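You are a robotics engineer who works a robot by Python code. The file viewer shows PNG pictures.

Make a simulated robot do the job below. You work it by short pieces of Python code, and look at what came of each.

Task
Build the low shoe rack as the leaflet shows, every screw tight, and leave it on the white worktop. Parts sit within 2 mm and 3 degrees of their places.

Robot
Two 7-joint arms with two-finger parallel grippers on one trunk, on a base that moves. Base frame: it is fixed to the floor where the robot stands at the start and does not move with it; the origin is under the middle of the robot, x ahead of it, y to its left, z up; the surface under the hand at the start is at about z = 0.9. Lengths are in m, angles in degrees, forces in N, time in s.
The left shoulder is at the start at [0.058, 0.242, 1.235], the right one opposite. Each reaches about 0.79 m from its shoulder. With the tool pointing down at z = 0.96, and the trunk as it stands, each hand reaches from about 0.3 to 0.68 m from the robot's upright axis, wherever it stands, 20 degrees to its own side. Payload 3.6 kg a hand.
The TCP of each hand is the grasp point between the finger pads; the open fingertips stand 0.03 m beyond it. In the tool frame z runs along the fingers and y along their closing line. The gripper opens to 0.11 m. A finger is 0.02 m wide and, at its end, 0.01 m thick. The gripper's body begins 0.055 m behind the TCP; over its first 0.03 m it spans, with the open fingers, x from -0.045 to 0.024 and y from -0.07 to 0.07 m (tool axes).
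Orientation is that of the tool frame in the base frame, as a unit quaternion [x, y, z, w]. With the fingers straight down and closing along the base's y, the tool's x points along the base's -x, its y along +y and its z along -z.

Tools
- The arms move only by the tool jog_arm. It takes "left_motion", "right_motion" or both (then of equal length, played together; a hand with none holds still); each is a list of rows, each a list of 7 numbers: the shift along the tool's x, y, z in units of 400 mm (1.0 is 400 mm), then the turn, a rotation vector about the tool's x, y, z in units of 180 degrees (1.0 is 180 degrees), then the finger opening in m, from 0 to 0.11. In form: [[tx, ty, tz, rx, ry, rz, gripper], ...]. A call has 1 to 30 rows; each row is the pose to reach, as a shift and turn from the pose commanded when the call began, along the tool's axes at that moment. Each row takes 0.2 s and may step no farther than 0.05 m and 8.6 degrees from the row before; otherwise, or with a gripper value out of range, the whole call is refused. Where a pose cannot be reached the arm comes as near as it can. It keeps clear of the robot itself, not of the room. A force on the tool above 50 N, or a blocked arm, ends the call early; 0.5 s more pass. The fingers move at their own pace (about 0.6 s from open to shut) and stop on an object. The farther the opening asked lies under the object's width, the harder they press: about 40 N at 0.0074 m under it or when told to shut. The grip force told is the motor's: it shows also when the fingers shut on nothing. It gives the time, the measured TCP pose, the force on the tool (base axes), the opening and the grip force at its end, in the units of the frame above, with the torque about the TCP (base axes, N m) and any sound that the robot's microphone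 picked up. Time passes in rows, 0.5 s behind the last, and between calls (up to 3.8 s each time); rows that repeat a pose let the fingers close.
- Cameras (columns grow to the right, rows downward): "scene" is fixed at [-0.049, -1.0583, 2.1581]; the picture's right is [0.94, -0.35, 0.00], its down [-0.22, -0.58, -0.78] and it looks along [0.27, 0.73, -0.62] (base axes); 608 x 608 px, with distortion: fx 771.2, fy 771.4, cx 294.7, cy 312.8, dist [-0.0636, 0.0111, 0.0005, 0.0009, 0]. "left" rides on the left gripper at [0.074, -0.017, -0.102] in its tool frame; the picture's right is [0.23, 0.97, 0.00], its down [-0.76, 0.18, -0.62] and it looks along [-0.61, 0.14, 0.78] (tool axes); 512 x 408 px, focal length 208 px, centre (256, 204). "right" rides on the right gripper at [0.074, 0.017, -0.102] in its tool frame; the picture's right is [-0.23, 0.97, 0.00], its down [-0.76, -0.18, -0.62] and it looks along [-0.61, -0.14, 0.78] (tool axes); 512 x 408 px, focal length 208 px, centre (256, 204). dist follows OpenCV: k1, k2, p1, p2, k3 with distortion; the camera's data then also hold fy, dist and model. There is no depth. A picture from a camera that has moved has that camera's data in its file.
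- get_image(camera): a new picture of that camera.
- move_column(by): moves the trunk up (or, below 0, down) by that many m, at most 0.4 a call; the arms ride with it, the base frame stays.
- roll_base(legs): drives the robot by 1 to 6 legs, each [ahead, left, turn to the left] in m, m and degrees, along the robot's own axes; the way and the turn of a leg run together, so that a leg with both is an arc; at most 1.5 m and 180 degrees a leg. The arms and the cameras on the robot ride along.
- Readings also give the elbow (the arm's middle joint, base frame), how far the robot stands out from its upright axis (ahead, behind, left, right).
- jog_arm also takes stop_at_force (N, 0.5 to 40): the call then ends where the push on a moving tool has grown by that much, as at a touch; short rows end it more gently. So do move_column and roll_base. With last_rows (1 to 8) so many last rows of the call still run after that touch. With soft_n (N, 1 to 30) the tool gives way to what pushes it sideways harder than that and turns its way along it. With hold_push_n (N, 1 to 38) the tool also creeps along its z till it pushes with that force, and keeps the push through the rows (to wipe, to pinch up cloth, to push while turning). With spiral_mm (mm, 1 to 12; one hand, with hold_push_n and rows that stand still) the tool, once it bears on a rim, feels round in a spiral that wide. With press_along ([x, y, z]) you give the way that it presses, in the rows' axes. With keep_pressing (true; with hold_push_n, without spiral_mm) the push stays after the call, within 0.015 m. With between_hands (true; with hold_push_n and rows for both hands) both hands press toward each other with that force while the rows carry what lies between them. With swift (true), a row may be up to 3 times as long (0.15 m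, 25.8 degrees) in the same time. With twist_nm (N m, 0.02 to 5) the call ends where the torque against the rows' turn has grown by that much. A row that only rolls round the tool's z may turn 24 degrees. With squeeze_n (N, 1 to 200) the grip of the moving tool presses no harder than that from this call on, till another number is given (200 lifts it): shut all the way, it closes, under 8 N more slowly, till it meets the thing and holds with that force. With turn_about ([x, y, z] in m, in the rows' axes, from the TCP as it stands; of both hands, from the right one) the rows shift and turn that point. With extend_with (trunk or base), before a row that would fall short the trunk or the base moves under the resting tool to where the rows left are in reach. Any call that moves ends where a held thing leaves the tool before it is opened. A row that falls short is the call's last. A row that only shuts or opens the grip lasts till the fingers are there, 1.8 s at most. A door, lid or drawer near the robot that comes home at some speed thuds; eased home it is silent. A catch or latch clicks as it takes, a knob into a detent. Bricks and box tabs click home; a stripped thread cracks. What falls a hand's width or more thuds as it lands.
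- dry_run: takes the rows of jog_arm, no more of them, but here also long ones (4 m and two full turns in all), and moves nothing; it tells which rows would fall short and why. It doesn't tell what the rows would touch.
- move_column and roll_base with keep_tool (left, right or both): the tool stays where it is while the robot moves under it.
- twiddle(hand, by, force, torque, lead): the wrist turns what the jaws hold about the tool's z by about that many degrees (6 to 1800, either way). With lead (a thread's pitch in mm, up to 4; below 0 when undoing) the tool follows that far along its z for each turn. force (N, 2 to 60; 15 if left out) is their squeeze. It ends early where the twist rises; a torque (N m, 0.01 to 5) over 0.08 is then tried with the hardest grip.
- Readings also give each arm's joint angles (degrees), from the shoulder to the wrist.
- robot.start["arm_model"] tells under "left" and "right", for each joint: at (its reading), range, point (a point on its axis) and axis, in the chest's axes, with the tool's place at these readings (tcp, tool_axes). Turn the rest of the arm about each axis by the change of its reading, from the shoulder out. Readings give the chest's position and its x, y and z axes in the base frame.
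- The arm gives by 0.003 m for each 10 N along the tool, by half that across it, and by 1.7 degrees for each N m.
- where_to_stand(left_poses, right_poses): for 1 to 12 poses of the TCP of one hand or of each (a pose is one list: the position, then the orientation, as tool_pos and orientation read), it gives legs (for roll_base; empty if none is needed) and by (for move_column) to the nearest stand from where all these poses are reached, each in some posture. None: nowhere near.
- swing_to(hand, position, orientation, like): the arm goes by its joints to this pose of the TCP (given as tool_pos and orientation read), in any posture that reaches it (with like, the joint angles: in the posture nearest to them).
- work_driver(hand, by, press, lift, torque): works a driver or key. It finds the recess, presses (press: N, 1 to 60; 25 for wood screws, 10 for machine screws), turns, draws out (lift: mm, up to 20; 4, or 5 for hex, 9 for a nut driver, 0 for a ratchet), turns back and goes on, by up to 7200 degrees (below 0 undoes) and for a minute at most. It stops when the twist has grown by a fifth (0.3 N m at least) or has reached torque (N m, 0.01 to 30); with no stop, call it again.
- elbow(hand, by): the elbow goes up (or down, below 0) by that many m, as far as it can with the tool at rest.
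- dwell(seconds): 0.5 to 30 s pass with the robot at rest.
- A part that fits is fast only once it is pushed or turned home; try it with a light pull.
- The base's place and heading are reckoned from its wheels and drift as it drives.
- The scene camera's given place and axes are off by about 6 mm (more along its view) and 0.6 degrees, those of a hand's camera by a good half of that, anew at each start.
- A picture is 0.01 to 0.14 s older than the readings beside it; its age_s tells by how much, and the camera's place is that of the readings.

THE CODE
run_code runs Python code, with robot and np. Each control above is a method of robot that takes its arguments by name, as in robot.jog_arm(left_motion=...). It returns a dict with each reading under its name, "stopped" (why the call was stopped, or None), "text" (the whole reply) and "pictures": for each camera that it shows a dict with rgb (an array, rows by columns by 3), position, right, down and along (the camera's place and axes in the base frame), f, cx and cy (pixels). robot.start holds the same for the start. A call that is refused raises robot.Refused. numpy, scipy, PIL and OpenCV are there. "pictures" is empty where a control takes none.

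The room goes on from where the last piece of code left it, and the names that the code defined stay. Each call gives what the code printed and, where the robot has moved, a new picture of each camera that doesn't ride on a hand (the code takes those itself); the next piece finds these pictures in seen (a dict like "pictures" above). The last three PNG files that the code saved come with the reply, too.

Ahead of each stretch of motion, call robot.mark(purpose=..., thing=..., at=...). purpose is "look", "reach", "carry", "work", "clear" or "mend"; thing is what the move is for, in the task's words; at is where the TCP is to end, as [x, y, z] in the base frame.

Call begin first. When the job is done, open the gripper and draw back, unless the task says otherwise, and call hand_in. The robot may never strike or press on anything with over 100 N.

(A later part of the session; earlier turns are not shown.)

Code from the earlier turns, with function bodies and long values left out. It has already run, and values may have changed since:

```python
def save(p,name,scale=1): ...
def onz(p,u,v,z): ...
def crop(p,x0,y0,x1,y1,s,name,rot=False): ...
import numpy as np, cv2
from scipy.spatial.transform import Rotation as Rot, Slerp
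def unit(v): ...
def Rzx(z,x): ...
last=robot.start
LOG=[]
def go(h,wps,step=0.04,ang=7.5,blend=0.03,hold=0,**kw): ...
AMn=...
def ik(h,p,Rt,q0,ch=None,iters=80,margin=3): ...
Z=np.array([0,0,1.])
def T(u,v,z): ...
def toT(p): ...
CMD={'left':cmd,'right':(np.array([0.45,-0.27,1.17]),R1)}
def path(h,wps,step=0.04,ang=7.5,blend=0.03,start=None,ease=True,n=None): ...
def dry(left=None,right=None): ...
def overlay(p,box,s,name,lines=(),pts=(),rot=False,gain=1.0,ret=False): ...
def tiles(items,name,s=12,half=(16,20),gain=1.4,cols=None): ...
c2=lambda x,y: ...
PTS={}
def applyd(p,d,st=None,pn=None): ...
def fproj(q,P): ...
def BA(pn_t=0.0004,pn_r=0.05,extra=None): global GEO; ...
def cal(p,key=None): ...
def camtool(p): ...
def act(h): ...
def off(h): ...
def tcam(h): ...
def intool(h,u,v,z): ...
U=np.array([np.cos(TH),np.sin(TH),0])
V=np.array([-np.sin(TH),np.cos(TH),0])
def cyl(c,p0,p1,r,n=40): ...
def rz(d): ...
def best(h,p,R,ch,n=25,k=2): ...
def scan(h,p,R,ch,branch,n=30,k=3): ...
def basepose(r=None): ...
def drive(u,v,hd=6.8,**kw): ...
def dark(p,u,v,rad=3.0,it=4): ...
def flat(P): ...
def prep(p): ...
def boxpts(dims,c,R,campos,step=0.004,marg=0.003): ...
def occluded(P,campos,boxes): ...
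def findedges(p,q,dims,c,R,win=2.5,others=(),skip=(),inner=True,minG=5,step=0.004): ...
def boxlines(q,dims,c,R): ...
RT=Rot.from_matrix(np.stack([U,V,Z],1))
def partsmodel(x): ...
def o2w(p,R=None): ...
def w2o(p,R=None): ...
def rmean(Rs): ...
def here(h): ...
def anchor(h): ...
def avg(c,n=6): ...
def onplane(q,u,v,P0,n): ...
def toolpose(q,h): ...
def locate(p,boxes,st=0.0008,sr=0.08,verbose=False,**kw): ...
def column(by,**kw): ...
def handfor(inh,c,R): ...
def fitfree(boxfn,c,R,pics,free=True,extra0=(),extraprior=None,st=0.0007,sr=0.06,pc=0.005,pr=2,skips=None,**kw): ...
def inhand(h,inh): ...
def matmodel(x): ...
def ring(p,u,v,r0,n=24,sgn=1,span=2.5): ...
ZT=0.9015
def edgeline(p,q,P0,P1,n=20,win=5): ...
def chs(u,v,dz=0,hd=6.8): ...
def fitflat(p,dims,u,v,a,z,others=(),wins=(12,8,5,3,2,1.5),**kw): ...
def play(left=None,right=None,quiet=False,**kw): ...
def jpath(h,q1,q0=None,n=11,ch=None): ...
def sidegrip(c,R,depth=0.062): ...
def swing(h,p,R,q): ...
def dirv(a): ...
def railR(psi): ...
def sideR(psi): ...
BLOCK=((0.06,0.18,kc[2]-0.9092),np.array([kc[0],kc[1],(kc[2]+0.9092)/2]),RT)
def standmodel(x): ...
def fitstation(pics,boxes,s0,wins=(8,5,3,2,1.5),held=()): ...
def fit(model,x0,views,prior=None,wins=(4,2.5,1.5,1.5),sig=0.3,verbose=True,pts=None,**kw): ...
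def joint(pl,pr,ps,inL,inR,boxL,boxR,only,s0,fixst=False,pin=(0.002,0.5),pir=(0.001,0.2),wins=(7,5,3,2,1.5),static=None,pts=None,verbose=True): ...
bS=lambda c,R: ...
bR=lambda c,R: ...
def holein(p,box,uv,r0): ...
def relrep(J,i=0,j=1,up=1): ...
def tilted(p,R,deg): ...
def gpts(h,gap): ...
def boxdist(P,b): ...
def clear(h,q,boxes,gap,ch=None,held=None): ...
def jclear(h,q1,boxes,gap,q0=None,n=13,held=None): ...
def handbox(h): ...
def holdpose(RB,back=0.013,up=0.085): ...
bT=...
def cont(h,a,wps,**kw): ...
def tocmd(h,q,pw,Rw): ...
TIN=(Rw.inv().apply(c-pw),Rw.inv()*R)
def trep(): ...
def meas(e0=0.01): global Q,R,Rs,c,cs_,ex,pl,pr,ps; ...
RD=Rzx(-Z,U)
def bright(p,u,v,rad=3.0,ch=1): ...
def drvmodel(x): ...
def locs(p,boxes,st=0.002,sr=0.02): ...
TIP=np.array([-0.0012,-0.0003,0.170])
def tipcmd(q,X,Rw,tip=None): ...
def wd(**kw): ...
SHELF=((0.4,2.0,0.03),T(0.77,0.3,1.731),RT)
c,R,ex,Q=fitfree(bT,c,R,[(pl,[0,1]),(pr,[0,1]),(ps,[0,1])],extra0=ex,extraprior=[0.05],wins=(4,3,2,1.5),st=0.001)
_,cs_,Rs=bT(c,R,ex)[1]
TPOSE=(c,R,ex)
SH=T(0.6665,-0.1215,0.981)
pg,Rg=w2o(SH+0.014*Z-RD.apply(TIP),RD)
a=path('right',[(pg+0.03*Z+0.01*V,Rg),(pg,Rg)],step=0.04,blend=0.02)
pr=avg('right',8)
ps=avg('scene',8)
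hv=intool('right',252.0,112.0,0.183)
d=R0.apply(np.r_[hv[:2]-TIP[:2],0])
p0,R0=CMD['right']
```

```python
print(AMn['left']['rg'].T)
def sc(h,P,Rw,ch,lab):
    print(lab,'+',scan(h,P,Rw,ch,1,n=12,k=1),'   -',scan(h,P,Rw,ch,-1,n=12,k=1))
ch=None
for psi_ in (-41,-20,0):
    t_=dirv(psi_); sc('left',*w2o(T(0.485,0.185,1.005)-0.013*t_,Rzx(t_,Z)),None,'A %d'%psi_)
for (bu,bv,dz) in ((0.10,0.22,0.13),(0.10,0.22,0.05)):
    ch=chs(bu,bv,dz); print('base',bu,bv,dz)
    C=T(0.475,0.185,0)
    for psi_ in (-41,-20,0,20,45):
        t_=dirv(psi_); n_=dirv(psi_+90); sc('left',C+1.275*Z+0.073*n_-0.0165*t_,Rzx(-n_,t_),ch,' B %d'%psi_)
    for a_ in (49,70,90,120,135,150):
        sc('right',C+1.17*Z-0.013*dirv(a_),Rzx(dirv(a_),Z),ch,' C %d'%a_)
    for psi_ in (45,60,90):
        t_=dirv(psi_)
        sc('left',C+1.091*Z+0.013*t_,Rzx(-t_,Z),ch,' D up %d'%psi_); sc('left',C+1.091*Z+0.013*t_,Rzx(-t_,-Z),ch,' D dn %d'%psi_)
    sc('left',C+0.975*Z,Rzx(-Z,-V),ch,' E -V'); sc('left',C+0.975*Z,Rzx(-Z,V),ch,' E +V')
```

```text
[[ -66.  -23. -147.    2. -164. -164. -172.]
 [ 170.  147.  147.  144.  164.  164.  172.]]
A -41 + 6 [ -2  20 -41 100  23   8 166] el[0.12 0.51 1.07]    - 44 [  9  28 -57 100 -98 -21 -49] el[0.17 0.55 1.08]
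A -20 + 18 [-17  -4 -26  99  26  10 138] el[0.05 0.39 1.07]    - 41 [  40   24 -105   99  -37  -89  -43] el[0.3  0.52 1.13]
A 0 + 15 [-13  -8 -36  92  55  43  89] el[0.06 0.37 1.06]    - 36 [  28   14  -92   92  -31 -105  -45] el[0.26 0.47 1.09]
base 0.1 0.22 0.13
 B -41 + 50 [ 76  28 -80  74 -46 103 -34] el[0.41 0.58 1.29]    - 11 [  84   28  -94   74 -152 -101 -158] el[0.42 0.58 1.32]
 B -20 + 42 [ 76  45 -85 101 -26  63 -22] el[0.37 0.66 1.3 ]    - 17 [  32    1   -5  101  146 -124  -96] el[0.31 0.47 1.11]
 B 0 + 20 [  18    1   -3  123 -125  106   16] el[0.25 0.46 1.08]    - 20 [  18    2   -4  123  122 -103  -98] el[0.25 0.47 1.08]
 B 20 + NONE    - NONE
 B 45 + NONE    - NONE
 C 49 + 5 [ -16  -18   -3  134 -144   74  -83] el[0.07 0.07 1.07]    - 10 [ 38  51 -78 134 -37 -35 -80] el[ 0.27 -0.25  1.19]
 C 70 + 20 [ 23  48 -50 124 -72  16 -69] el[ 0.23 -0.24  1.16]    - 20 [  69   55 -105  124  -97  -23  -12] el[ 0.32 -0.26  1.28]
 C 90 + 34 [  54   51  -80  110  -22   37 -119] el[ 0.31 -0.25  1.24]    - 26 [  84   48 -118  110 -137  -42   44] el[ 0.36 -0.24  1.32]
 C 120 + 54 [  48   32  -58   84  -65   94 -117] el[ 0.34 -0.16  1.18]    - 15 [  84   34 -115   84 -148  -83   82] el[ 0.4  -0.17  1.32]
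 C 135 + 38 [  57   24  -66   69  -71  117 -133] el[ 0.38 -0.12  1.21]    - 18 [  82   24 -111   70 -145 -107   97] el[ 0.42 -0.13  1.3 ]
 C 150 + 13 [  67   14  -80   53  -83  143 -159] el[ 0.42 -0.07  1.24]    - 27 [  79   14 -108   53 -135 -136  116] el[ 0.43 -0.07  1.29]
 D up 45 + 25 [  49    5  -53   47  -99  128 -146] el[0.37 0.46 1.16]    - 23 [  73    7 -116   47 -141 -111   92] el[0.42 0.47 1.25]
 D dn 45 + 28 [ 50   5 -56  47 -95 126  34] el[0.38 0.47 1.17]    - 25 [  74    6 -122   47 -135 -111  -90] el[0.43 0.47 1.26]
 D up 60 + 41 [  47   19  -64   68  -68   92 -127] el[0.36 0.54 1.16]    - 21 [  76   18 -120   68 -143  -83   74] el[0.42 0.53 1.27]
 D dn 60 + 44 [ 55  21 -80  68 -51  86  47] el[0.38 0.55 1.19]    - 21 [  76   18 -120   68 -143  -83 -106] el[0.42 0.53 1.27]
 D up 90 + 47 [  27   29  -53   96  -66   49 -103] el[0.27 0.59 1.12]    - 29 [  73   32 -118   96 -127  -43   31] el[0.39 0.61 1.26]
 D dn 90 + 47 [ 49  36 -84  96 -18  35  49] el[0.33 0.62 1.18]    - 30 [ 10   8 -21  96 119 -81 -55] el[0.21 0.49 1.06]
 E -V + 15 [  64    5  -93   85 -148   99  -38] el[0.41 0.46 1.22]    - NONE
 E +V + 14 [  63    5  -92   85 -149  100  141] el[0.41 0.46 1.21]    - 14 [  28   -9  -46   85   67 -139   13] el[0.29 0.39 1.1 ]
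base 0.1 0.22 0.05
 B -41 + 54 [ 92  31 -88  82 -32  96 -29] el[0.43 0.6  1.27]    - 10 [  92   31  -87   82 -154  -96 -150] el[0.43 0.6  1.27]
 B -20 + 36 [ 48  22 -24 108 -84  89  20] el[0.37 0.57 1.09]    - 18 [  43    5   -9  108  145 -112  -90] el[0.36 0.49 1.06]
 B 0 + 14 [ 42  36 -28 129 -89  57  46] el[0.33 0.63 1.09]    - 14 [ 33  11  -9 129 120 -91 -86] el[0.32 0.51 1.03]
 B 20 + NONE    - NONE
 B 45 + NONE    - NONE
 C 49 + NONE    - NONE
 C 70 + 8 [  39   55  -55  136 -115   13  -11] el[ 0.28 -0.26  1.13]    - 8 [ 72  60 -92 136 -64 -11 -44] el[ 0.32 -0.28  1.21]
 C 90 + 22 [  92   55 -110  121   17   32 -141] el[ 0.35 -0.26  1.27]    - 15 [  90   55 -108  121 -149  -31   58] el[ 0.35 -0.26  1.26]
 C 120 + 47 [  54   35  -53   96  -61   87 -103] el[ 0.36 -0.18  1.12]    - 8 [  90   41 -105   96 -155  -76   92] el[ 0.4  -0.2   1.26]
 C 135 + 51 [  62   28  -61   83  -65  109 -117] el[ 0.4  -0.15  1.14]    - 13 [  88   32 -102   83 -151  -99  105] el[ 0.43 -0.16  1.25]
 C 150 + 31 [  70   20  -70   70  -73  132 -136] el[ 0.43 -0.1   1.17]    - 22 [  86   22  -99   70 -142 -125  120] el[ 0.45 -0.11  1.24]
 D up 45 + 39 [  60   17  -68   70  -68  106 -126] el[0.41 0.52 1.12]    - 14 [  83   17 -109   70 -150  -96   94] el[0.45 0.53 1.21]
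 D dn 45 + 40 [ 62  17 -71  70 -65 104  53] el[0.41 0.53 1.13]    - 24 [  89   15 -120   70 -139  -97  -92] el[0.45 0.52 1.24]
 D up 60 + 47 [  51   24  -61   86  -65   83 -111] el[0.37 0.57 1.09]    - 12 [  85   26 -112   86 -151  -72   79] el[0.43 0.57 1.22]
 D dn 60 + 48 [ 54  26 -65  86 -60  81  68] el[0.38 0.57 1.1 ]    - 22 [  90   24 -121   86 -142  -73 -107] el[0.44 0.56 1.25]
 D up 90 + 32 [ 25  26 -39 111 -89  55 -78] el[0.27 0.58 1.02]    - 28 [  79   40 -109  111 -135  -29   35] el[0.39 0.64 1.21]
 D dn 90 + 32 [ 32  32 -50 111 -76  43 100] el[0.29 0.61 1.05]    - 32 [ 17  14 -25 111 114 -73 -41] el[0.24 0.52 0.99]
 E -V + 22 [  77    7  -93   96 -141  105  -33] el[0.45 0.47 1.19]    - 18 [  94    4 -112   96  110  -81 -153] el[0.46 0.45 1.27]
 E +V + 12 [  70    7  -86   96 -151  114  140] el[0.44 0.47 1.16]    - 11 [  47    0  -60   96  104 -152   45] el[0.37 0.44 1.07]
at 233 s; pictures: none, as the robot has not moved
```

```python
c,R,ex=TPOSE
anchor_l=here('left'); print('left cmd-here',(CMD['left'][0]-anchor_l[0])*1000)
pL,RL=CMD['left']; tz=RL.apply([0,0,1])
pw,Rw=o2w(*anchor_l); TIN=(Rw.inv().apply(c-pw),Rw.inv()*R) if False else TIN
# flipped target: rail axis (side end) pointing down
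psi=-41.0
Rflip=railR(psi)*Rot.from_euler('x',180,degrees=True)
cfl=T(0.480,0.185,ZT+0.018+0.1715+0.012)
pE,RE=w2o(*handfor(TIN,cfl,Rflip)); print(toT(pE),np.degrees((RL.inv()*RE).as_rotvec()))
dR=(RL*Rot.from_euler('z',180,degrees=True)).inv()*RE
zs=lambda th: np.interp(th,[0,6,20,45,90,135,160,180],[pL[2]+0.010,pL[2]+0.018,pL[2]+0.018,1.160,1.115,1.075,1.052,pE[2]])
ths=[0,3]+list(np.linspace(10,170,21))+[176.5,180]
al=[]
for th in ths:
    f=th/180; P=pL+(pE-pL)*f; P[2]=zs(th)
    al.append((P,RL*Rot.from_euler('z',th,degrees=True)*Rot.from_rotvec(dR.as_rotvec()*f),0.0))
p0,R0=CMD['right']; RV=Rzx(-Z,V)
pd,Rd=w2o(np.r_[PTS['dw2'][:2],1.012],RV)
ar=[(p0,R0,0.064)]*2
ar=cont('right',ar,[(p0+0.10*Z,None,0.064)],n=4)
ar=cont('right',ar,[(p0+0.11*Z-0.07*U,Slerp([0,1],Rot.concatenate([R0,Rd]))(0.25),0.05),(pd+0.09*Z+0.02*U-0.02*V,Slerp([0,1],Rot.concatenate([R0,Rd]))(0.75),0.03),(pd,Rd,0.022)],n=19)
dry(left=al,right=ar)
LEAF=((0.004,0.42,0.30),(PTS['lfBL']+PTS['lfBR']+PTS['lfTL']+PTS['lfTR'])/4,RT*Rot.from_euler('y',30,degrees=True))
DRVB=((0.07,0.044,0.16),T(0.6665,-0.1215,1.056),RT)
ql=last['left_joint angles']; q=last['right_joint angles']
def corners(b): return b[1]+b[2].apply(np.array([[x,y,z] for x in (-.5,.5) for y in (-.5,0,.5) for z in (-.5,.5)])*np.array(b[0]))
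for (p_,R_,g),(p2,R2,g2) in zip(al,ar):
    ql,e=ik('left',p_,R_,ql); q,e2=ik('right',p2,R2,q); pw,Rw=o2w(p_,R_); B_=bT(pw+Rw.apply(TIN[0]),Rw*TIN[1],ex); K=np.vstack([corners(b) for b in B_])
    print(np.round(ql),round(e,4),'low %.3f leaf %.3f minu %.3f'%(K[:,2].min()-ZT,boxdist(K,LEAF).min(),(K@U).min()),'right',np.round(clear('right',q,B_+[DRVB,BLOCK],g2),3),round(e2,4))
```

```text
left cmd-here [-0.4249  0.3145 -1.1591]
[0.4758 0.201  1.0163] [  0.2142   1.3101 179.7909]
every row is in reach
[ 32.  41. -71. 130. -28. -43.  89.] 0.0 low 0.008 leaf 0.173 minu 0.369 right [0.243 0.174 0.005 0.178] 0.0
[ 33.  41. -72. 130. -27. -45.  86.] 0.0 low 0.012 leaf 0.165 minu 0.366 right [0.243 0.172 0.005 0.178] 0.0
[ 36.  42. -74. 131. -26. -46.  82.] 0.0 low 0.019 leaf 0.145 minu 0.358 right [0.241 0.173 0.01  0.19 ] 0.0
[ 38.  42. -77. 131. -27. -48.  76.] 0.0 low 0.026 leaf 0.124 minu 0.351 right [0.237 0.185 0.01  0.214] 0.0
[ 40.  42. -80. 130. -28. -49.  71.] 0.0 low 0.035 leaf 0.106 minu 0.346 right [0.235 0.191 0.011 0.24 ] 0.0001
[ 42.  42. -82. 130. -30. -50.  66.] 0.0 low 0.047 leaf 0.094 minu 0.342 right [0.234 0.192 0.023 0.253] 0.0
[ 43.  43. -85. 129. -32. -51.  61.] 0.0 low 0.063 leaf 0.087 minu 0.341 right [0.228 0.185 0.023 0.248] 0.0002
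[ 45.  43. -87. 128. -34. -51.  56.] 0.0 low 0.081 leaf 0.083 minu 0.341 right [0.219 0.176 0.024 0.241] 0.0
[ 46.  42. -90. 127. -36. -52.  51.] 0.0 low 0.101 leaf 0.081 minu 0.343 right [0.214 0.17  0.026 0.235] 0.0
[ 47.  42. -92. 126. -37. -53.  46.] 0.0 low 0.125 leaf 0.083 minu 0.347 right [0.212 0.165 0.028 0.23 ] 0.0
[ 48.  42. -95. 124. -39. -55.  41.] 0.0 low 0.150 leaf 0.088 minu 0.352 right [0.214 0.161 0.028 0.224] 0.0
[ 50.  41. -97. 123. -40. -56.  36.] 0.0 low 0.128 leaf 0.096 minu 0.360 right [0.216 0.152 0.026 0.214] 0.0
[  51.   41. -100.  122.  -42.  -57.   31.] 0.0 low 0.107 leaf 0.108 minu 0.369 right [0.216 0.143 0.026 0.202] 0.0
[  52.   40. -102.  121.  -43.  -58.   25.] 0.0 low 0.087 leaf 0.124 minu 0.361 right [0.213 0.135 0.032 0.19 ] 0.0
[  53.   39. -104.  120.  -43.  -60.   20.] 0.0 low 0.069 leaf 0.142 minu 0.353 right [0.212 0.128 0.038 0.179] 0.0
[  54.   39. -106.  118.  -44.  -61.   14.] 0.0 low 0.053 leaf 0.162 minu 0.347 right [0.214 0.124 0.042 0.168] 0.0
[  55.   38. -108.  117.  -44.  -63.    8.] 0.0 low 0.041 leaf 0.170 minu 0.343 right [0.217 0.124 0.049 0.157] 0.0
[  55.   37. -110.  116.  -45.  -65.    2.] 0.0 low 0.031 leaf 0.156 minu 0.340 right [0.219 0.126 0.046 0.146] 0.0
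[  56.   36. -112.  114.  -45.  -66.   -3.] 0.0 low 0.023 leaf 0.143 minu 0.340 right [0.223 0.133 0.041 0.136] 0.0
[  57.   35. -114.  113.  -45.  -68.   -9.] 0.0 low 0.019 leaf 0.130 minu 0.341 right [0.222 0.139 0.038 0.122] 0.0
[  57.   34. -116.  112.  -45.  -69.  -15.] 0.0 low 0.017 leaf 0.119 minu 0.344 right [0.206 0.138 0.039 0.105] 0.0
[  58.   33. -118.  110.  -46.  -71.  -20.] 0.0 low 0.016 leaf 0.109 minu 0.349 right [0.19  0.139 0.045 0.085] 0.0
[  57.   32. -120.  107.  -46.  -73.  -25.] 0.0 low 0.013 leaf 0.098 minu 0.356 right [0.175 0.142 0.053 0.065] 0.0
[  57.   30. -121.  104.  -47.  -74.  -29.] 0.0 low 0.012 leaf 0.090 minu 0.363 right [0.162 0.145 0.057 0.045] 0.0
[  57.   29. -122.  103.  -47.  -75.  -31.] 0.0002 low 0.012 leaf 0.085 minu 0.367 right [0.156 0.148 0.059 0.036] 0.0002
at 233 s; pictures: scene
```

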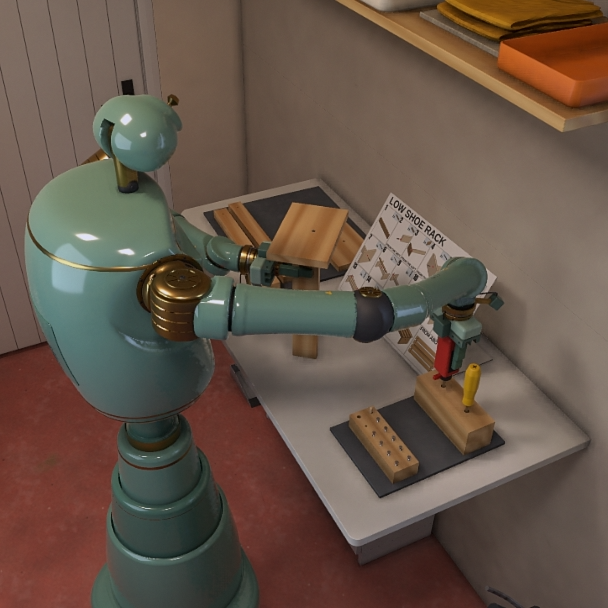

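```python
robot.mark(purpose='carry',thing='rail with the first side (turn it over)',at=[float(x) for x in pE-0.012*Z])
r=play(left=al,right=ar)
pl=avg('left');pr=avg('right',10);ps=avg('scene')
c,R=inhand('left',TIN)
c,R,ex,Q=fitfree(bT,c,R,[(pl,[0,1]),(pr,[0,1]),(ps,[0,1])],extra0=ex,extraprior=[0.01],wins=(5,3,2,1.5),st=0.001)
trep(); save(pr,'r.png',2); save(pl,'l.png',2)
```

```text
t 238.9 stopped: None
  left [0.4479 0.2563 1.0172] [ 0.679 -0.201  0.675  0.207] F [0.5, -0.7, -4.5] M [0.06, 0.05, 0.0] gap 0.0176 40.1 q [56.8, 30.0, -121.4, 103.4, -47.3, -74.5, -31.7]
  right [ 0.5137 -0.0195  1.0099] [ 0.665  0.747 -0.003 -0.002] F [0.2, -0.5, -0.2] M [-0.02, 0.02, -0.01] gap 0.0218 0.1 q [85.0, 48.8, -111.8, 101.8, -122.3, 76.7, -55.5]
  | left joints allow a turn about the tool's z of: [160.0, -220.0]
  | right joints allow a turn about the tool's z of: [260.0, -120.0]
left cmd [0.4487 0.2559 1.0163] meas-cmd [-0.7678  0.3708  0.8802] [-0.1934  0.3689  0.3115]
right cmd [ 0.5146 -0.0205  1.012 ] meas-cmd [-0.9352  1.0142 -2.1   ] [-0.1048  0.3996 -0.123 ]
  view 0 box 0 e4:12:-0.12 e5:15:+0.21 e7:21:-0.01
  view 0 box 1 e0:9:+0.03 e2:10:-0.04 e6:21:-0.09
  view 2 box 0 e0:14:-0.19 e1:15:+0.00 e4:52:+0.06 e8:4:+0.02 e10:4:+0.60
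  view 2 box 1 e0:10:-0.02 e2:24:+0.11 e3:26:+0.34 e4:9:-0.08 e9:4:+0.10 e10:2:+0.01 e11:2:+0.22
 shift(uvz) [ 1.0034  0.2969 -0.026 ] rot [-0.1892  0.0815  0.2381] extra [-0.0123] sd [0.93 0.99 0.94] [0.08 0.07 0.15]
   pn [ 0.06  0.08 -0.07] [-0.003 -0.01  -0.   ]
   pn [-0. -0. -0.] [0. 0. 0.]
   pn [-0.39 -0.4   0.28] [0.001 0.004 0.001]
axis [-0.5104 -0.4041] psi -40.57122671730538 twist [-0.7039] [0.4816 0.1864 1.1041]
by left [0.4806 0.1861 1.1041] [-0.4302 -0.213 ] -40.80878449579593
at 239 s; pictures: scene, r.png, l.png
```

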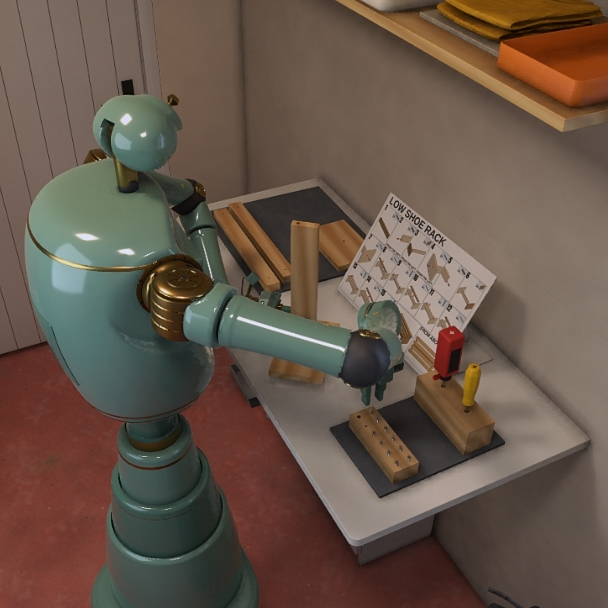

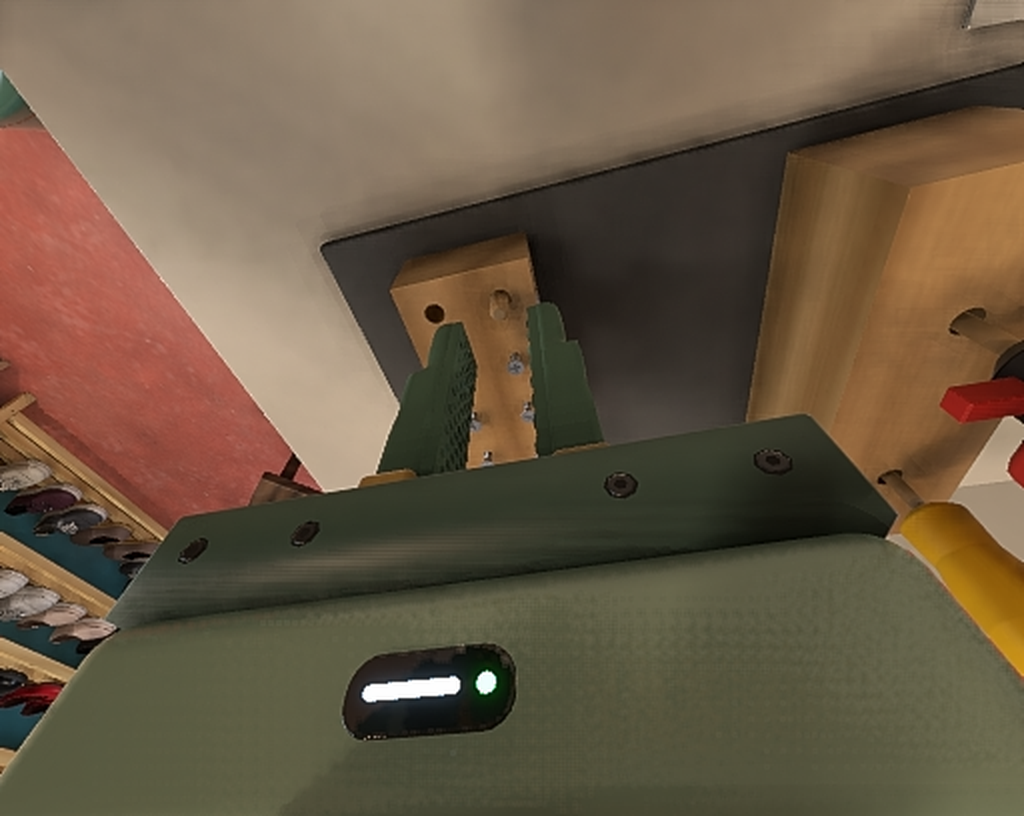

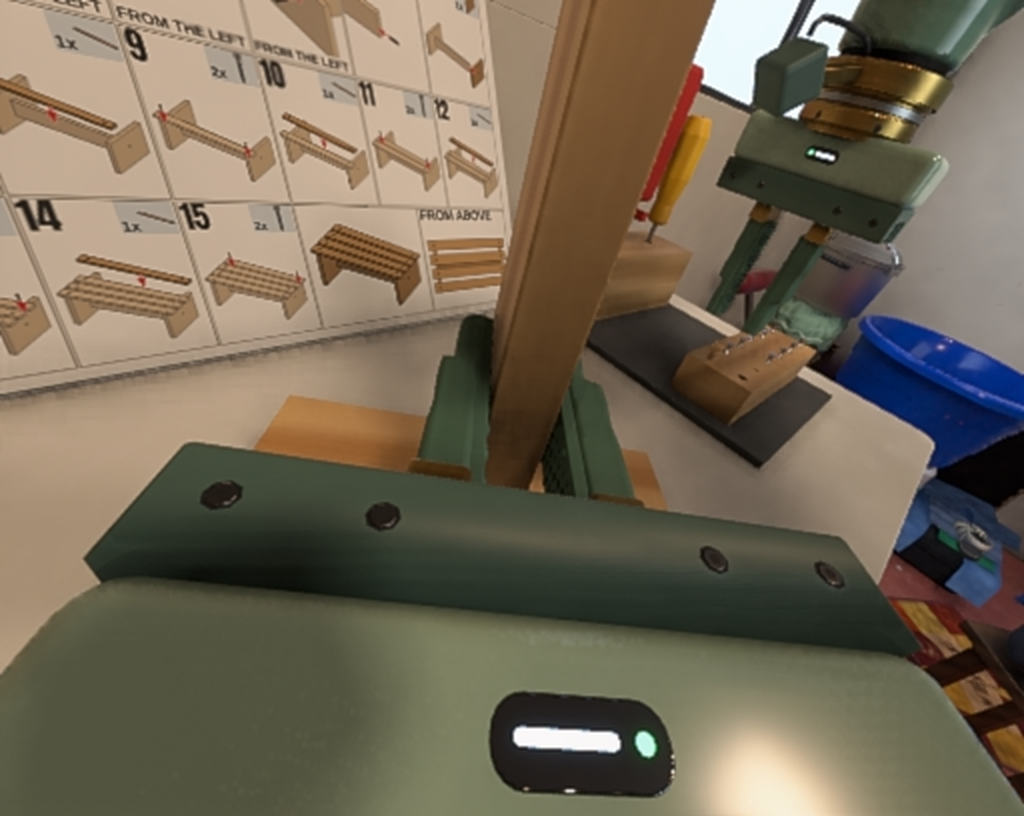

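```python
qr=locate(pr,[BLOCK],st=0.0015,verbose=True); pt,Rt_=toolpose(qr,'right'); print(toT(pt),np.degrees((Rt_*RV.inv()).as_rotvec()))
D2=PTS['dw2']
overlay(pr,(205,125,285,205),12,'a.png',lines=cyl(qr,D2,np.r_[D2[:2],0.946],0.004)+cyl(qr,np.r_[PTS['dw1'][:2],0.946],np.r_[PTS['dw1'][:2],0.9459],0.0045),pts=fproj(qr,np.array([PTS['b1']])),gain=1.5)
```

```text
view 0 box 0 e2:15:-0.44 e3:15:+0.13 e5:9:-0.00 e9:9:-0.04 e11:9:-0.08
  pose fix [ 2.4303  0.5084 -0.5347] [ 0.0156 -0.0222  0.0134]
[ 0.5029 -0.0887  1.0092] [-0.1565  0.3487 -0.1887]
at 239 s; pictures: a.png
```

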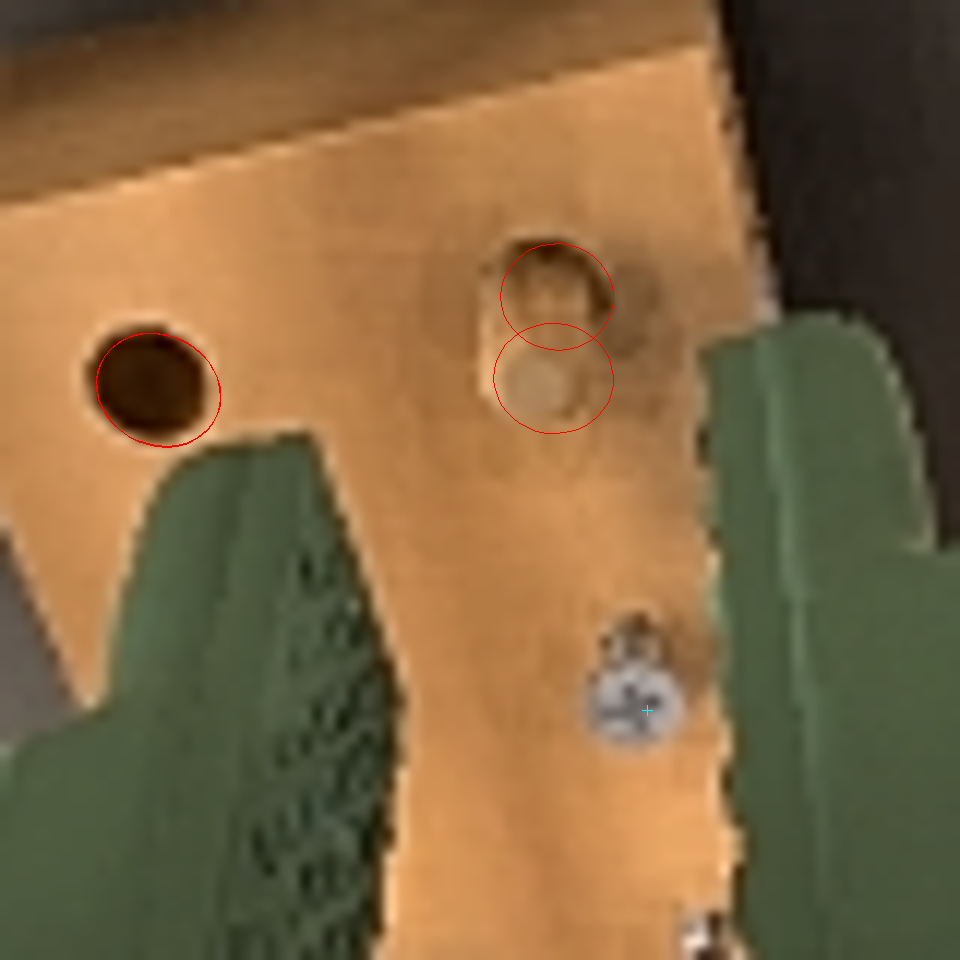

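```python
D2=onz(qr,249.8,156.7,0.9589); print(toT(D2))
pg,Rg=tocmd('right',qr,D2+0.0215*Z,RV)
ar=path('right',[(pg,Rg,0.022)],n=4)+[(pg,Rg,0.0)]*2
ax=unit(R.apply([0,-1,0])+inhand('left',TIN)[1].apply([0,-1,0])); D=Rot.from_rotvec(np.cross(ax,Z))
pL,RL=CMD['left']; dz=(ZT+0.018+0.1715)-c[2]-0.0014-0.0007; print(dz)
al=path('left',[(pL+(dz+0.003)*Z,D*RL,0.0)],n=3); al=cont('left',al,[(pL+dz*Z,None,0.0)],n=3)
robot.mark(purpose='reach',thing='second dowel',at=[float(x) for x in pg])
r=play(left=al,right=ar)
pl=avg('left');pr=avg('right',10);ps=avg('scene')
c,R=inhand('left',TIN)
c,R,ex,Q=fitfree(bT,c,R,[(pl,[0,1]),(pr,[0,1]),(ps,[0,1])],extra0=ex,extraprior=[0.01],wins=(5,3,2,1.5),st=0.001)
trep(); crop(pr,205,125,285,205,12,'a.png')
```

```text
[ 0.5018 -0.0884  0.9589]
-0.015171422789978637
t 240.3 stopped: None
  left [0.4488 0.2559 1.003 ] [ 0.677 -0.206  0.676  0.205] F [0.0, 0.4, -0.4] M [-0.01, 0.25, -0.09] gap 0.0176 39.9 q [55.2, 28.7, -121.4, 100.0, -48.7, -74.7, -30.4]
  right [ 0.5132 -0.021   0.9818] [0.662 0.749 0.001 0.001] F [1.2, -0.5, 1.0] M [-0.02, -0.06, -0.01] gap 0.0063 40.0 q [81.3, 47.7, -112.0, 99.2, -123.6, 72.9, -54.7]
  | left joints allow a turn about the tool's z of: [160.0, -220.0]
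  | right joints allow a turn about the tool's z of: [250.0, -120.0]
left cmd [0.4487 0.2559 1.0011] meas-cmd [ 0.1322 -0.0292  1.8516] [-0.0839  0.4011  0.0565]
right cmd [ 0.5137 -0.0203  0.9832] meas-cmd [-0.5192 -0.6916 -1.3738] [-0.1474  0.1866  0.0974]
  view 0 box 0 e4:13:-0.08 e5:15:+0.11 e7:21:+0.00
  view 0 box 1 e0:9:+0.01 e2:10:-0.06 e6:22:-0.12
  view 2 box 0 e0:15:-0.20 e1:12:-0.03 e4:51:+0.08 e8:4:+0.14 e10:4:-0.89
  view 2 box 1 e0:10:-0.04 e2:32:+0.15 e3:32:+0.02 e4:11:-0.01 e9:4:-0.02 e10:2:-0.01 e11:4:+0.52
 shift(uvz) [ 0.6393 -0.2798 -0.0187] rot [-0.1963  0.0691  0.3602] extra [-0.0135] sd [0.93 0.97 0.94] [0.08 0.07 0.14]
   pn [ 0.2  -0.03 -0.04] [-0.005 -0.006  0.001]
   pn [ 0. -0.  0.] [-0. -0.  0.]
   pn [-0.9   0.14  0.15] [0.003 0.005 0.005]
axis [-0.0246  0.1005] psi -40.570611353207184 twist [-0.7753] [0.4808 0.1842 1.0899]
by left [0.4801 0.1845 1.09  ] [0.0457 0.2968] -40.930384211777756
at 240 s; pictures: scene, a.png
```

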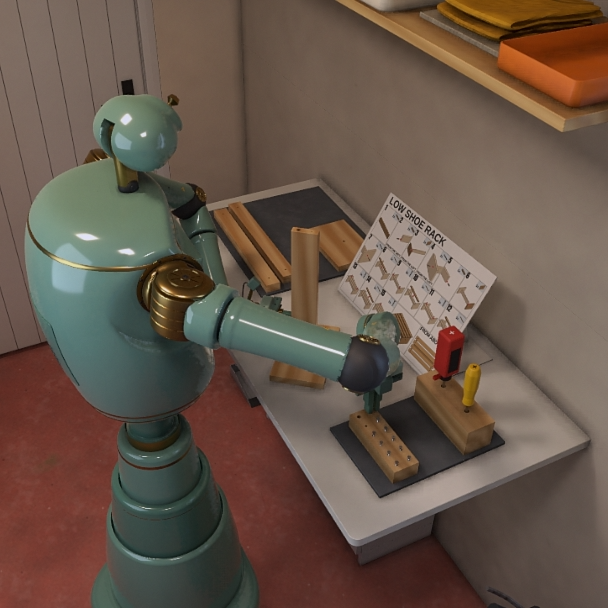

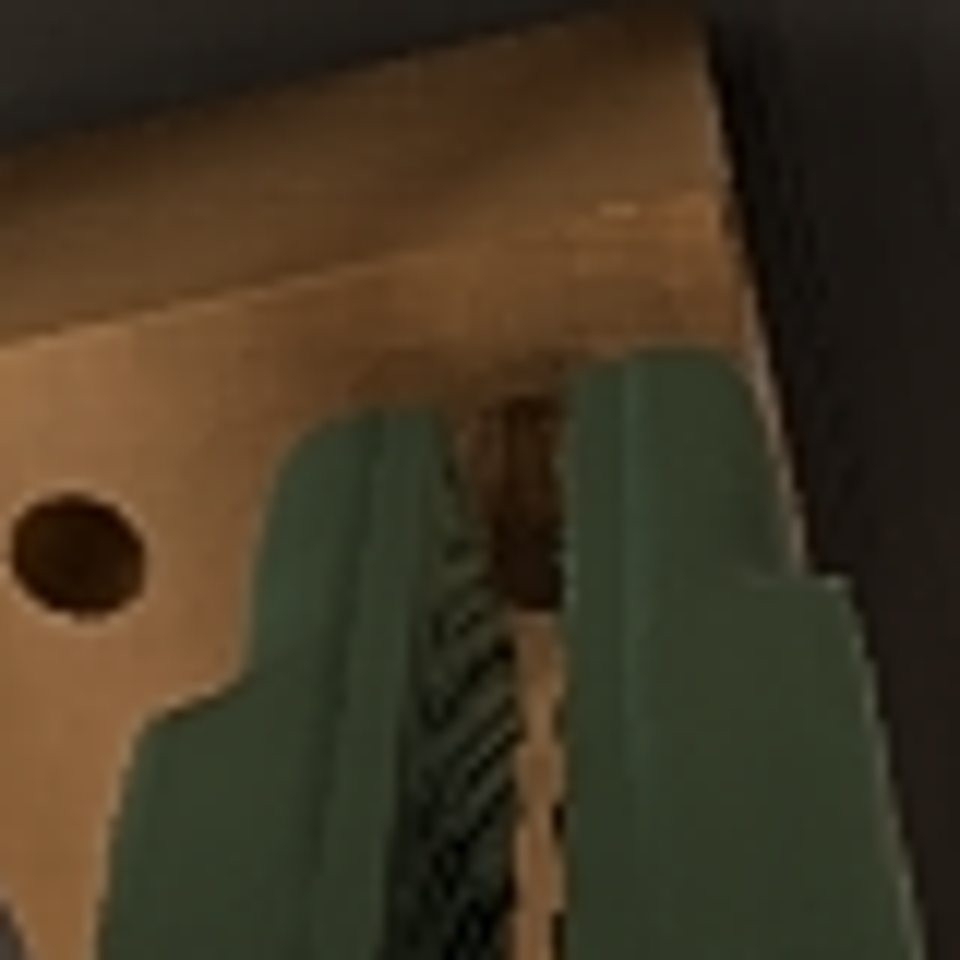

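```python
TPOSE=(c,R,ex)
DH=c+R.apply([-0.015,-0.1715,0]); print(toT(DH))
p0,R0=CMD['right']
pg,Rg=w2o(DH+(0.0515+0.013)*Z,RV)
a=path('right',[(p0+0.035*Z,None),(p0+0.20*Z+0.06*V-0.01*U,Rg),(pg+0.022*Z-0.09*V,Rg),(pg+0.015*Z-0.02*V,Rg),(pg,Rg)],step=0.045,blend=0.02)
q=last['right_joint angles']; mn=[]
for p_,R_,g in a:
    q,e=ik('right',p_,R_,q); mn.append(clear('right',q,bT(c,R,ex)+[SHELF],0.007,held=np.array([[0,0,0.052]])))
print(np.round(np.array(mn)[:,0],3),np.round(q)); assert np.min(mn)>0.008
robot.mark(purpose='carry',thing='second dowel',at=[float(x) for x in pg])
r=play(right=a)
pl=avg('left');pr=avg('right',10);ps=avg('scene',10)
save(pr,'r.png',2); tiles([(pr,250,155)],'a.png',s=14,half=(36,34),gain=1.3)
u_,v_=fproj(cal(ps),DH[None])[0]; tiles([(ps,u_,v_-8)],'b.png',s=16,half=(22,26),gain=1.5)
```

```text
[0.4695 0.1937 1.2615]
[0.154 0.144 0.129 0.114 0.099 0.086 0.088 0.104 0.079 0.07  0.047 0.023 0.012] [ 117.    9.  -92.   90. -102.  111.  -45.]
t 243.2 stopped: None
  right [0.45   0.2538 1.3266] [ 0.663  0.749 -0.002 -0.002] F [-0.6, 0.9, 0.2] M [-0.01, -0.01, 0.0] gap 0.0063 40.1 q [116.8, 8.8, -92.5, 89.8, -101.8, 111.9, -46.3]
  | right joints allow a turn about the tool's z of: [250.0, -120.0]
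right cmd [0.4482 0.2559 1.326 ] meas-cmd [ 1.8329 -2.0535  0.6412] [-0.0191  0.3235  0.2005]
tile origin 214 121 scale 14
tile origin 276 195 scale 16
at 243 s; pictures: scene, r.png, a.png, b.png
```

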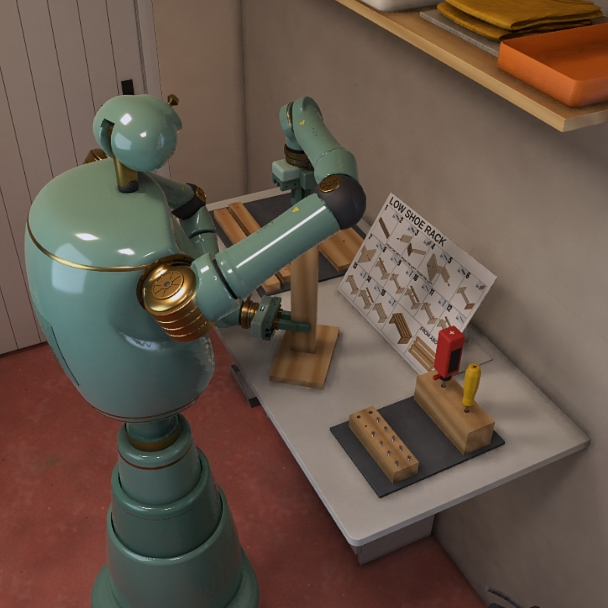

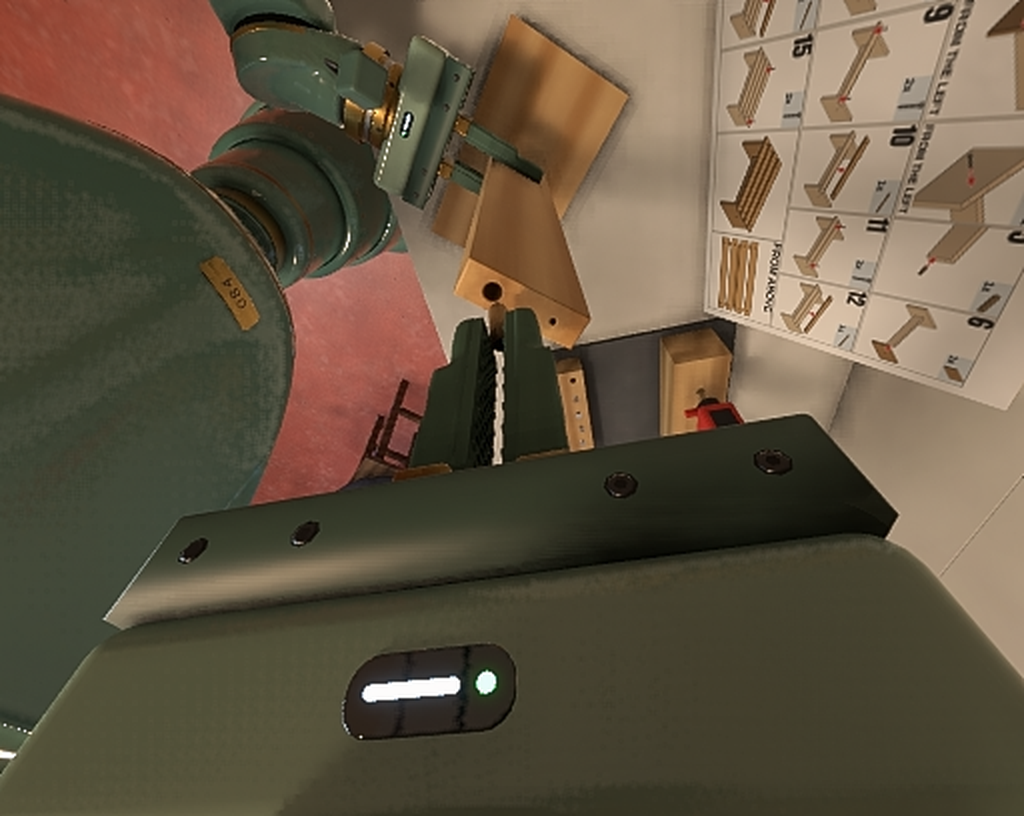

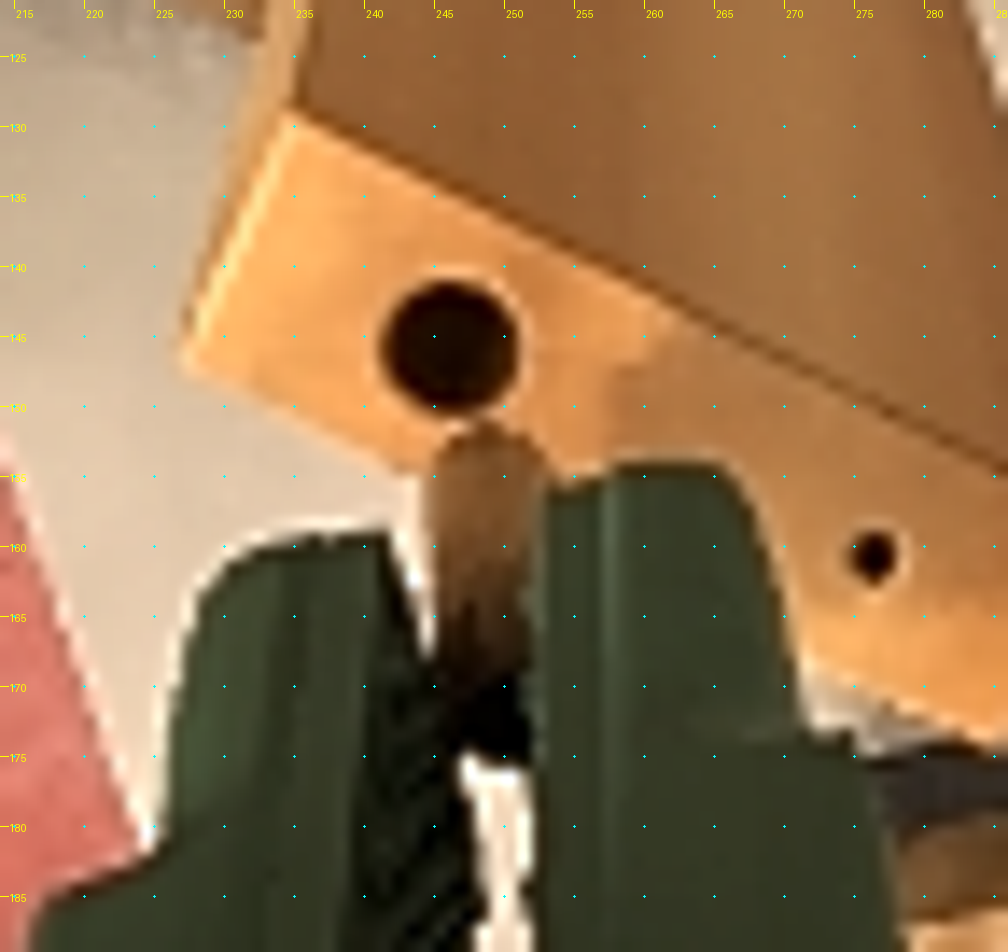

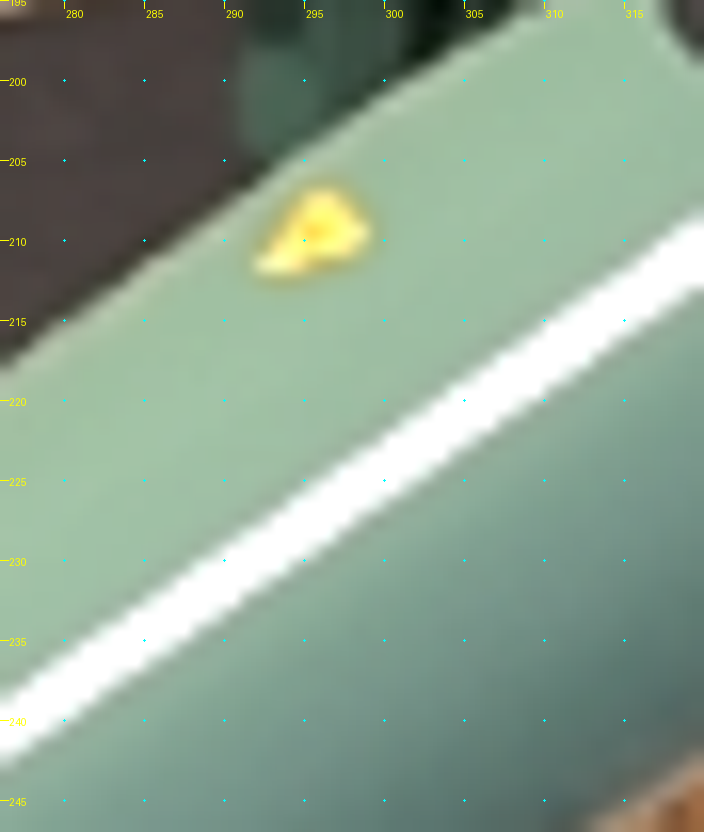

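```python
c,R,ex,Q=fitfree(bT,c,R,[(pl,[0,1]),(pr,[0,1]),(ps,[0,1])],extra0=ex,extraprior=[0.01],wins=(5,3,2,1.5),st=0.001); trep()
qr=Q[1]; pt,Rt_=toolpose(qr,'right'); DH=c+R.apply([-0.015,-0.1715,0])
(hu,hv),ab=ring(pr,246.2,145.8,4.9); H1=onplane(qr,hu,hv,DH,Z); print(hu,hv,ab,'hole in tool',Rt_.inv().apply(H1-pt)*1000,Rt_.inv().apply(DH-pt)*1000)
print('pilot',R.inv().apply(onplane(qr,*dark(pr,276.3,160.8,3),DH,Z)-c))
tc=tcam('right')
def dowlines(x0,x1,zt,y=0):
    P0=np.array([x0,y,zt]); P1=np.array([x1,y,zt+0.030]); ax=unit(P1-P0)
    return cyl(tc,P0+0.0012*ax,P1-0.0012*ax,0.004)+cyl(tc,P0,P1,0.003)
overlay(pr,(232,136,266,182),22,'a.png',lines=dowlines(0,0,0.0225),gain=1.5)
print('tool z',np.degrees(toT(Rt_.apply([0,0,1]))[:2]))
```

```text
view 0 box 0 e4:14:-0.12 e5:15:+0.46 e7:20:-0.01
  view 0 box 1 e0:9:+0.08 e2:10:-0.03 e6:22:-0.01
  view 1 box 0 e0:7:+0.12 e1:14:-0.75 e4:43:-0.31 e5:23:+0.11 e7:79:+0.14 e8:4:-0.08 e10:4:+0.07
  view 1 box 1 e0:32:+0.05 e2:11:-0.18 e4:32:-0.04 e6:29:-0.11
  view 2 box 0 e2:15:+0.03 e4:35:+0.00 e11:3:+0.14
  view 2 box 1 e0:14:-0.11 e2:32:-0.01 e3:32:-0.05 e4:39:+0.01 e9:4:-0.01 e10:4:+0.08 e11:4:+0.56
 shift(uvz) [-1.1751  0.4806 -0.4175] rot [ 0.0248  0.0853 -0.0787] extra [-0.0121] sd [0.69 0.72 0.73] [0.07 0.06 0.15]
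   pn [-0.69  0.47 -1.04] [0.001 0.015 0.001]
   pn [ 1.17 -0.55  1.18] [-0.022 -0.043  0.003]
   pn [-1.7   0.25 -0.52] [0.001 0.01  0.01 ]
axis [-0.1097  0.1254] psi -40.64938377683653 twist [-0.6947] [0.4796 0.1847 1.0895]
by left [0.4797 0.1846 1.0902] [0.0869 0.2502] -40.82872249239341
246.2041015625 145.88450622558594 (9.355493545532227, 9.714999198913574) hole in tool [ 3.43   -3.4605 66.1958] [ 3.3379 -3.2281 66.1947]
pilot [ 0.015  -0.1716 -0.0001]
tool z [-0.3593 -0.2013]
at 243 s; pictures: a.png
```

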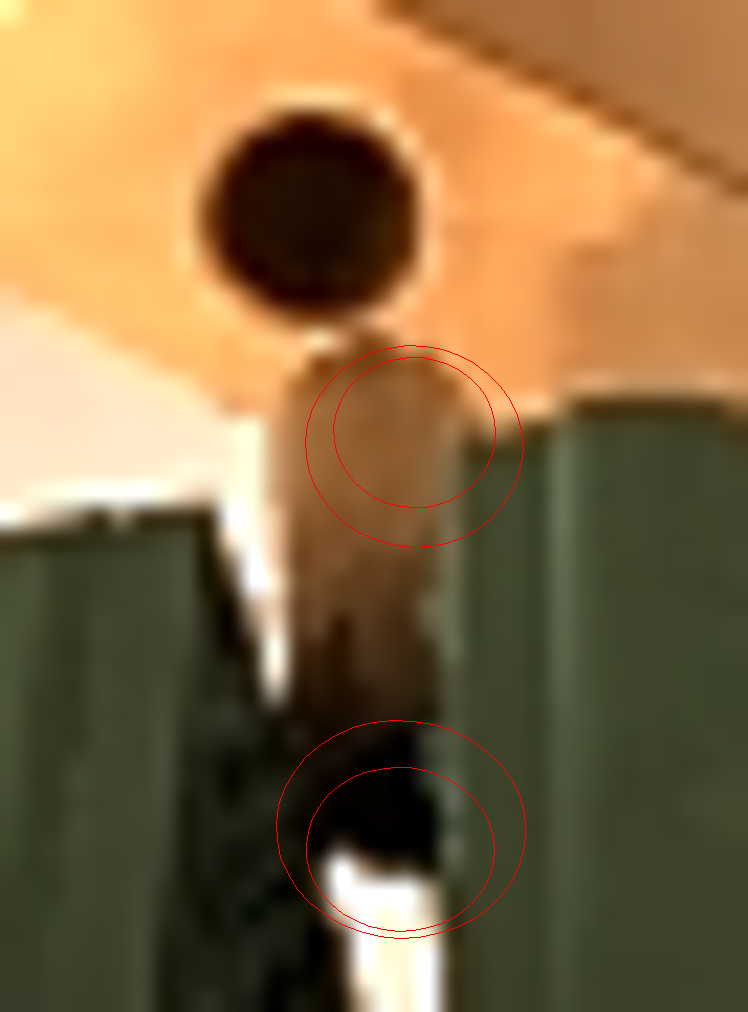

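```python
print(intool('right',241.7,159,0.030)*1000,intool('right',253,155.7,0.030)*1000)
def dowl(P0,P1):
    P0=np.array(P0);P1=np.array(P1); ax=unit(P1-P0)
    A=cyl(tc,P0+0.0012*ax,P1-0.0012*ax,0.004)
    return A+cyl(tc,P0,P1,0.003)+[np.array([A[0][A[0][:,0].argmin()],A[1][A[1][:,0].argmin()]])]
overlay(pr,(232,136,266,182),22,'a.png',lines=dowl([0.0008,-0.0006,0.0238],[0.0003,-0.0012,0.0538]),gain=1.0)
```

```text
[ 9.3913 -3.9359 30.    ] [10.0025  4.3944 30.    ]
at 243 s; pictures: a.png
```

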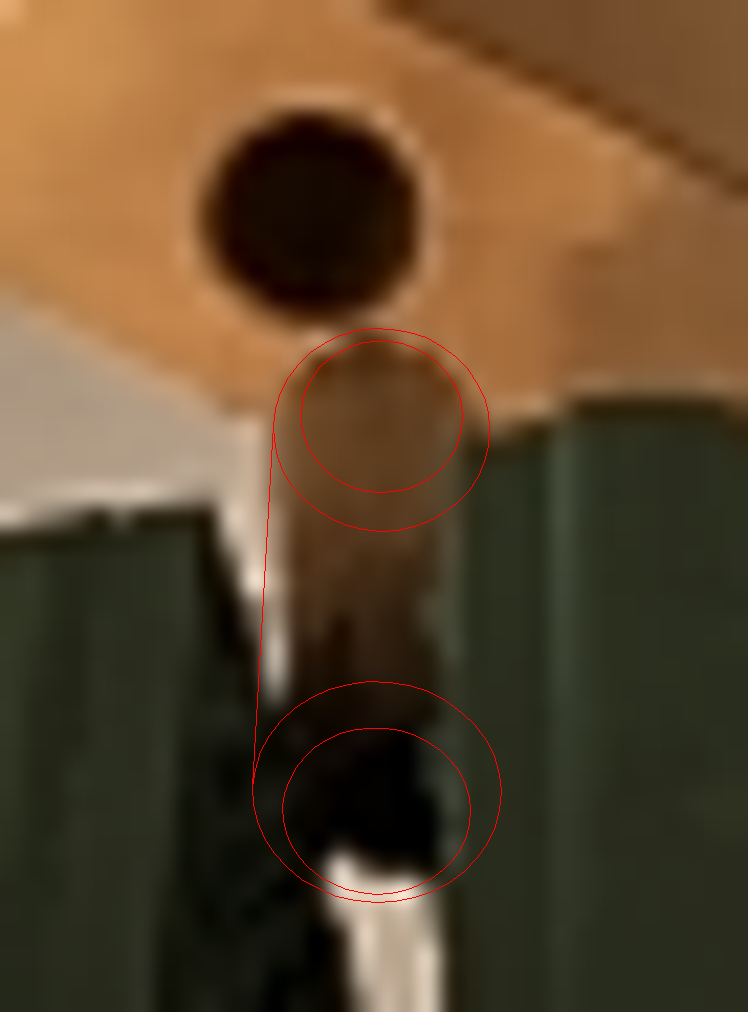

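```python
DT=np.array([0.0005,-0.0014,0.053]); DTOP=np.array([0.0013,0.0002,0.023])
p0,R0=CMD['right']; d=H1+0.0035*Z-(pt+Rt_.apply(DT)); print(toT(d)*1000)
r=go('right',[(p0+d,None)],step=0.008)
pr=avg('right',10); qr=locate(pr,bT(c,R,ex),st=0.002); pt,Rt_=toolpose(qr,'right'); print('tip-hole',toT(pt+Rt_.apply(DT)-H1)*1000,Rt_.inv().apply(H1-pt)*1000)
overlay(pr,(232,136,266,182),22,'a.png',lines=cyl(qr,H1,H1-1e-5*Z,0.0042)[:1],gain=1.2)
```

```text
[-2.1531  2.8767 -9.6928]
t 243.9 stopped: None
  right [0.4461 0.2562 1.3167] [ 0.663  0.749 -0.002 -0.001] F [1.3, -0.2, -0.1] M [0.0, 0.02, 0.02] gap 0.0063 40.2 q [115.7, 8.5, -92.5, 90.9, -102.3, 110.8, -44.4]
  | right joints allow a turn about the tool's z of: [240.0, -120.0]
right cmd [0.4457 0.2585 1.3163] meas-cmd [ 0.4114 -2.255   0.4339] [-0.0952  0.2378  0.2005]
  pose fix [ 1.3615 -0.8479 -0.2055] [-0.0852 -0.0166  0.0007]
tip-hole [-1.116   0.6915  3.4532] [-0.1859 -0.2709 56.4501]
at 244 s; pictures: scene, a.png
```

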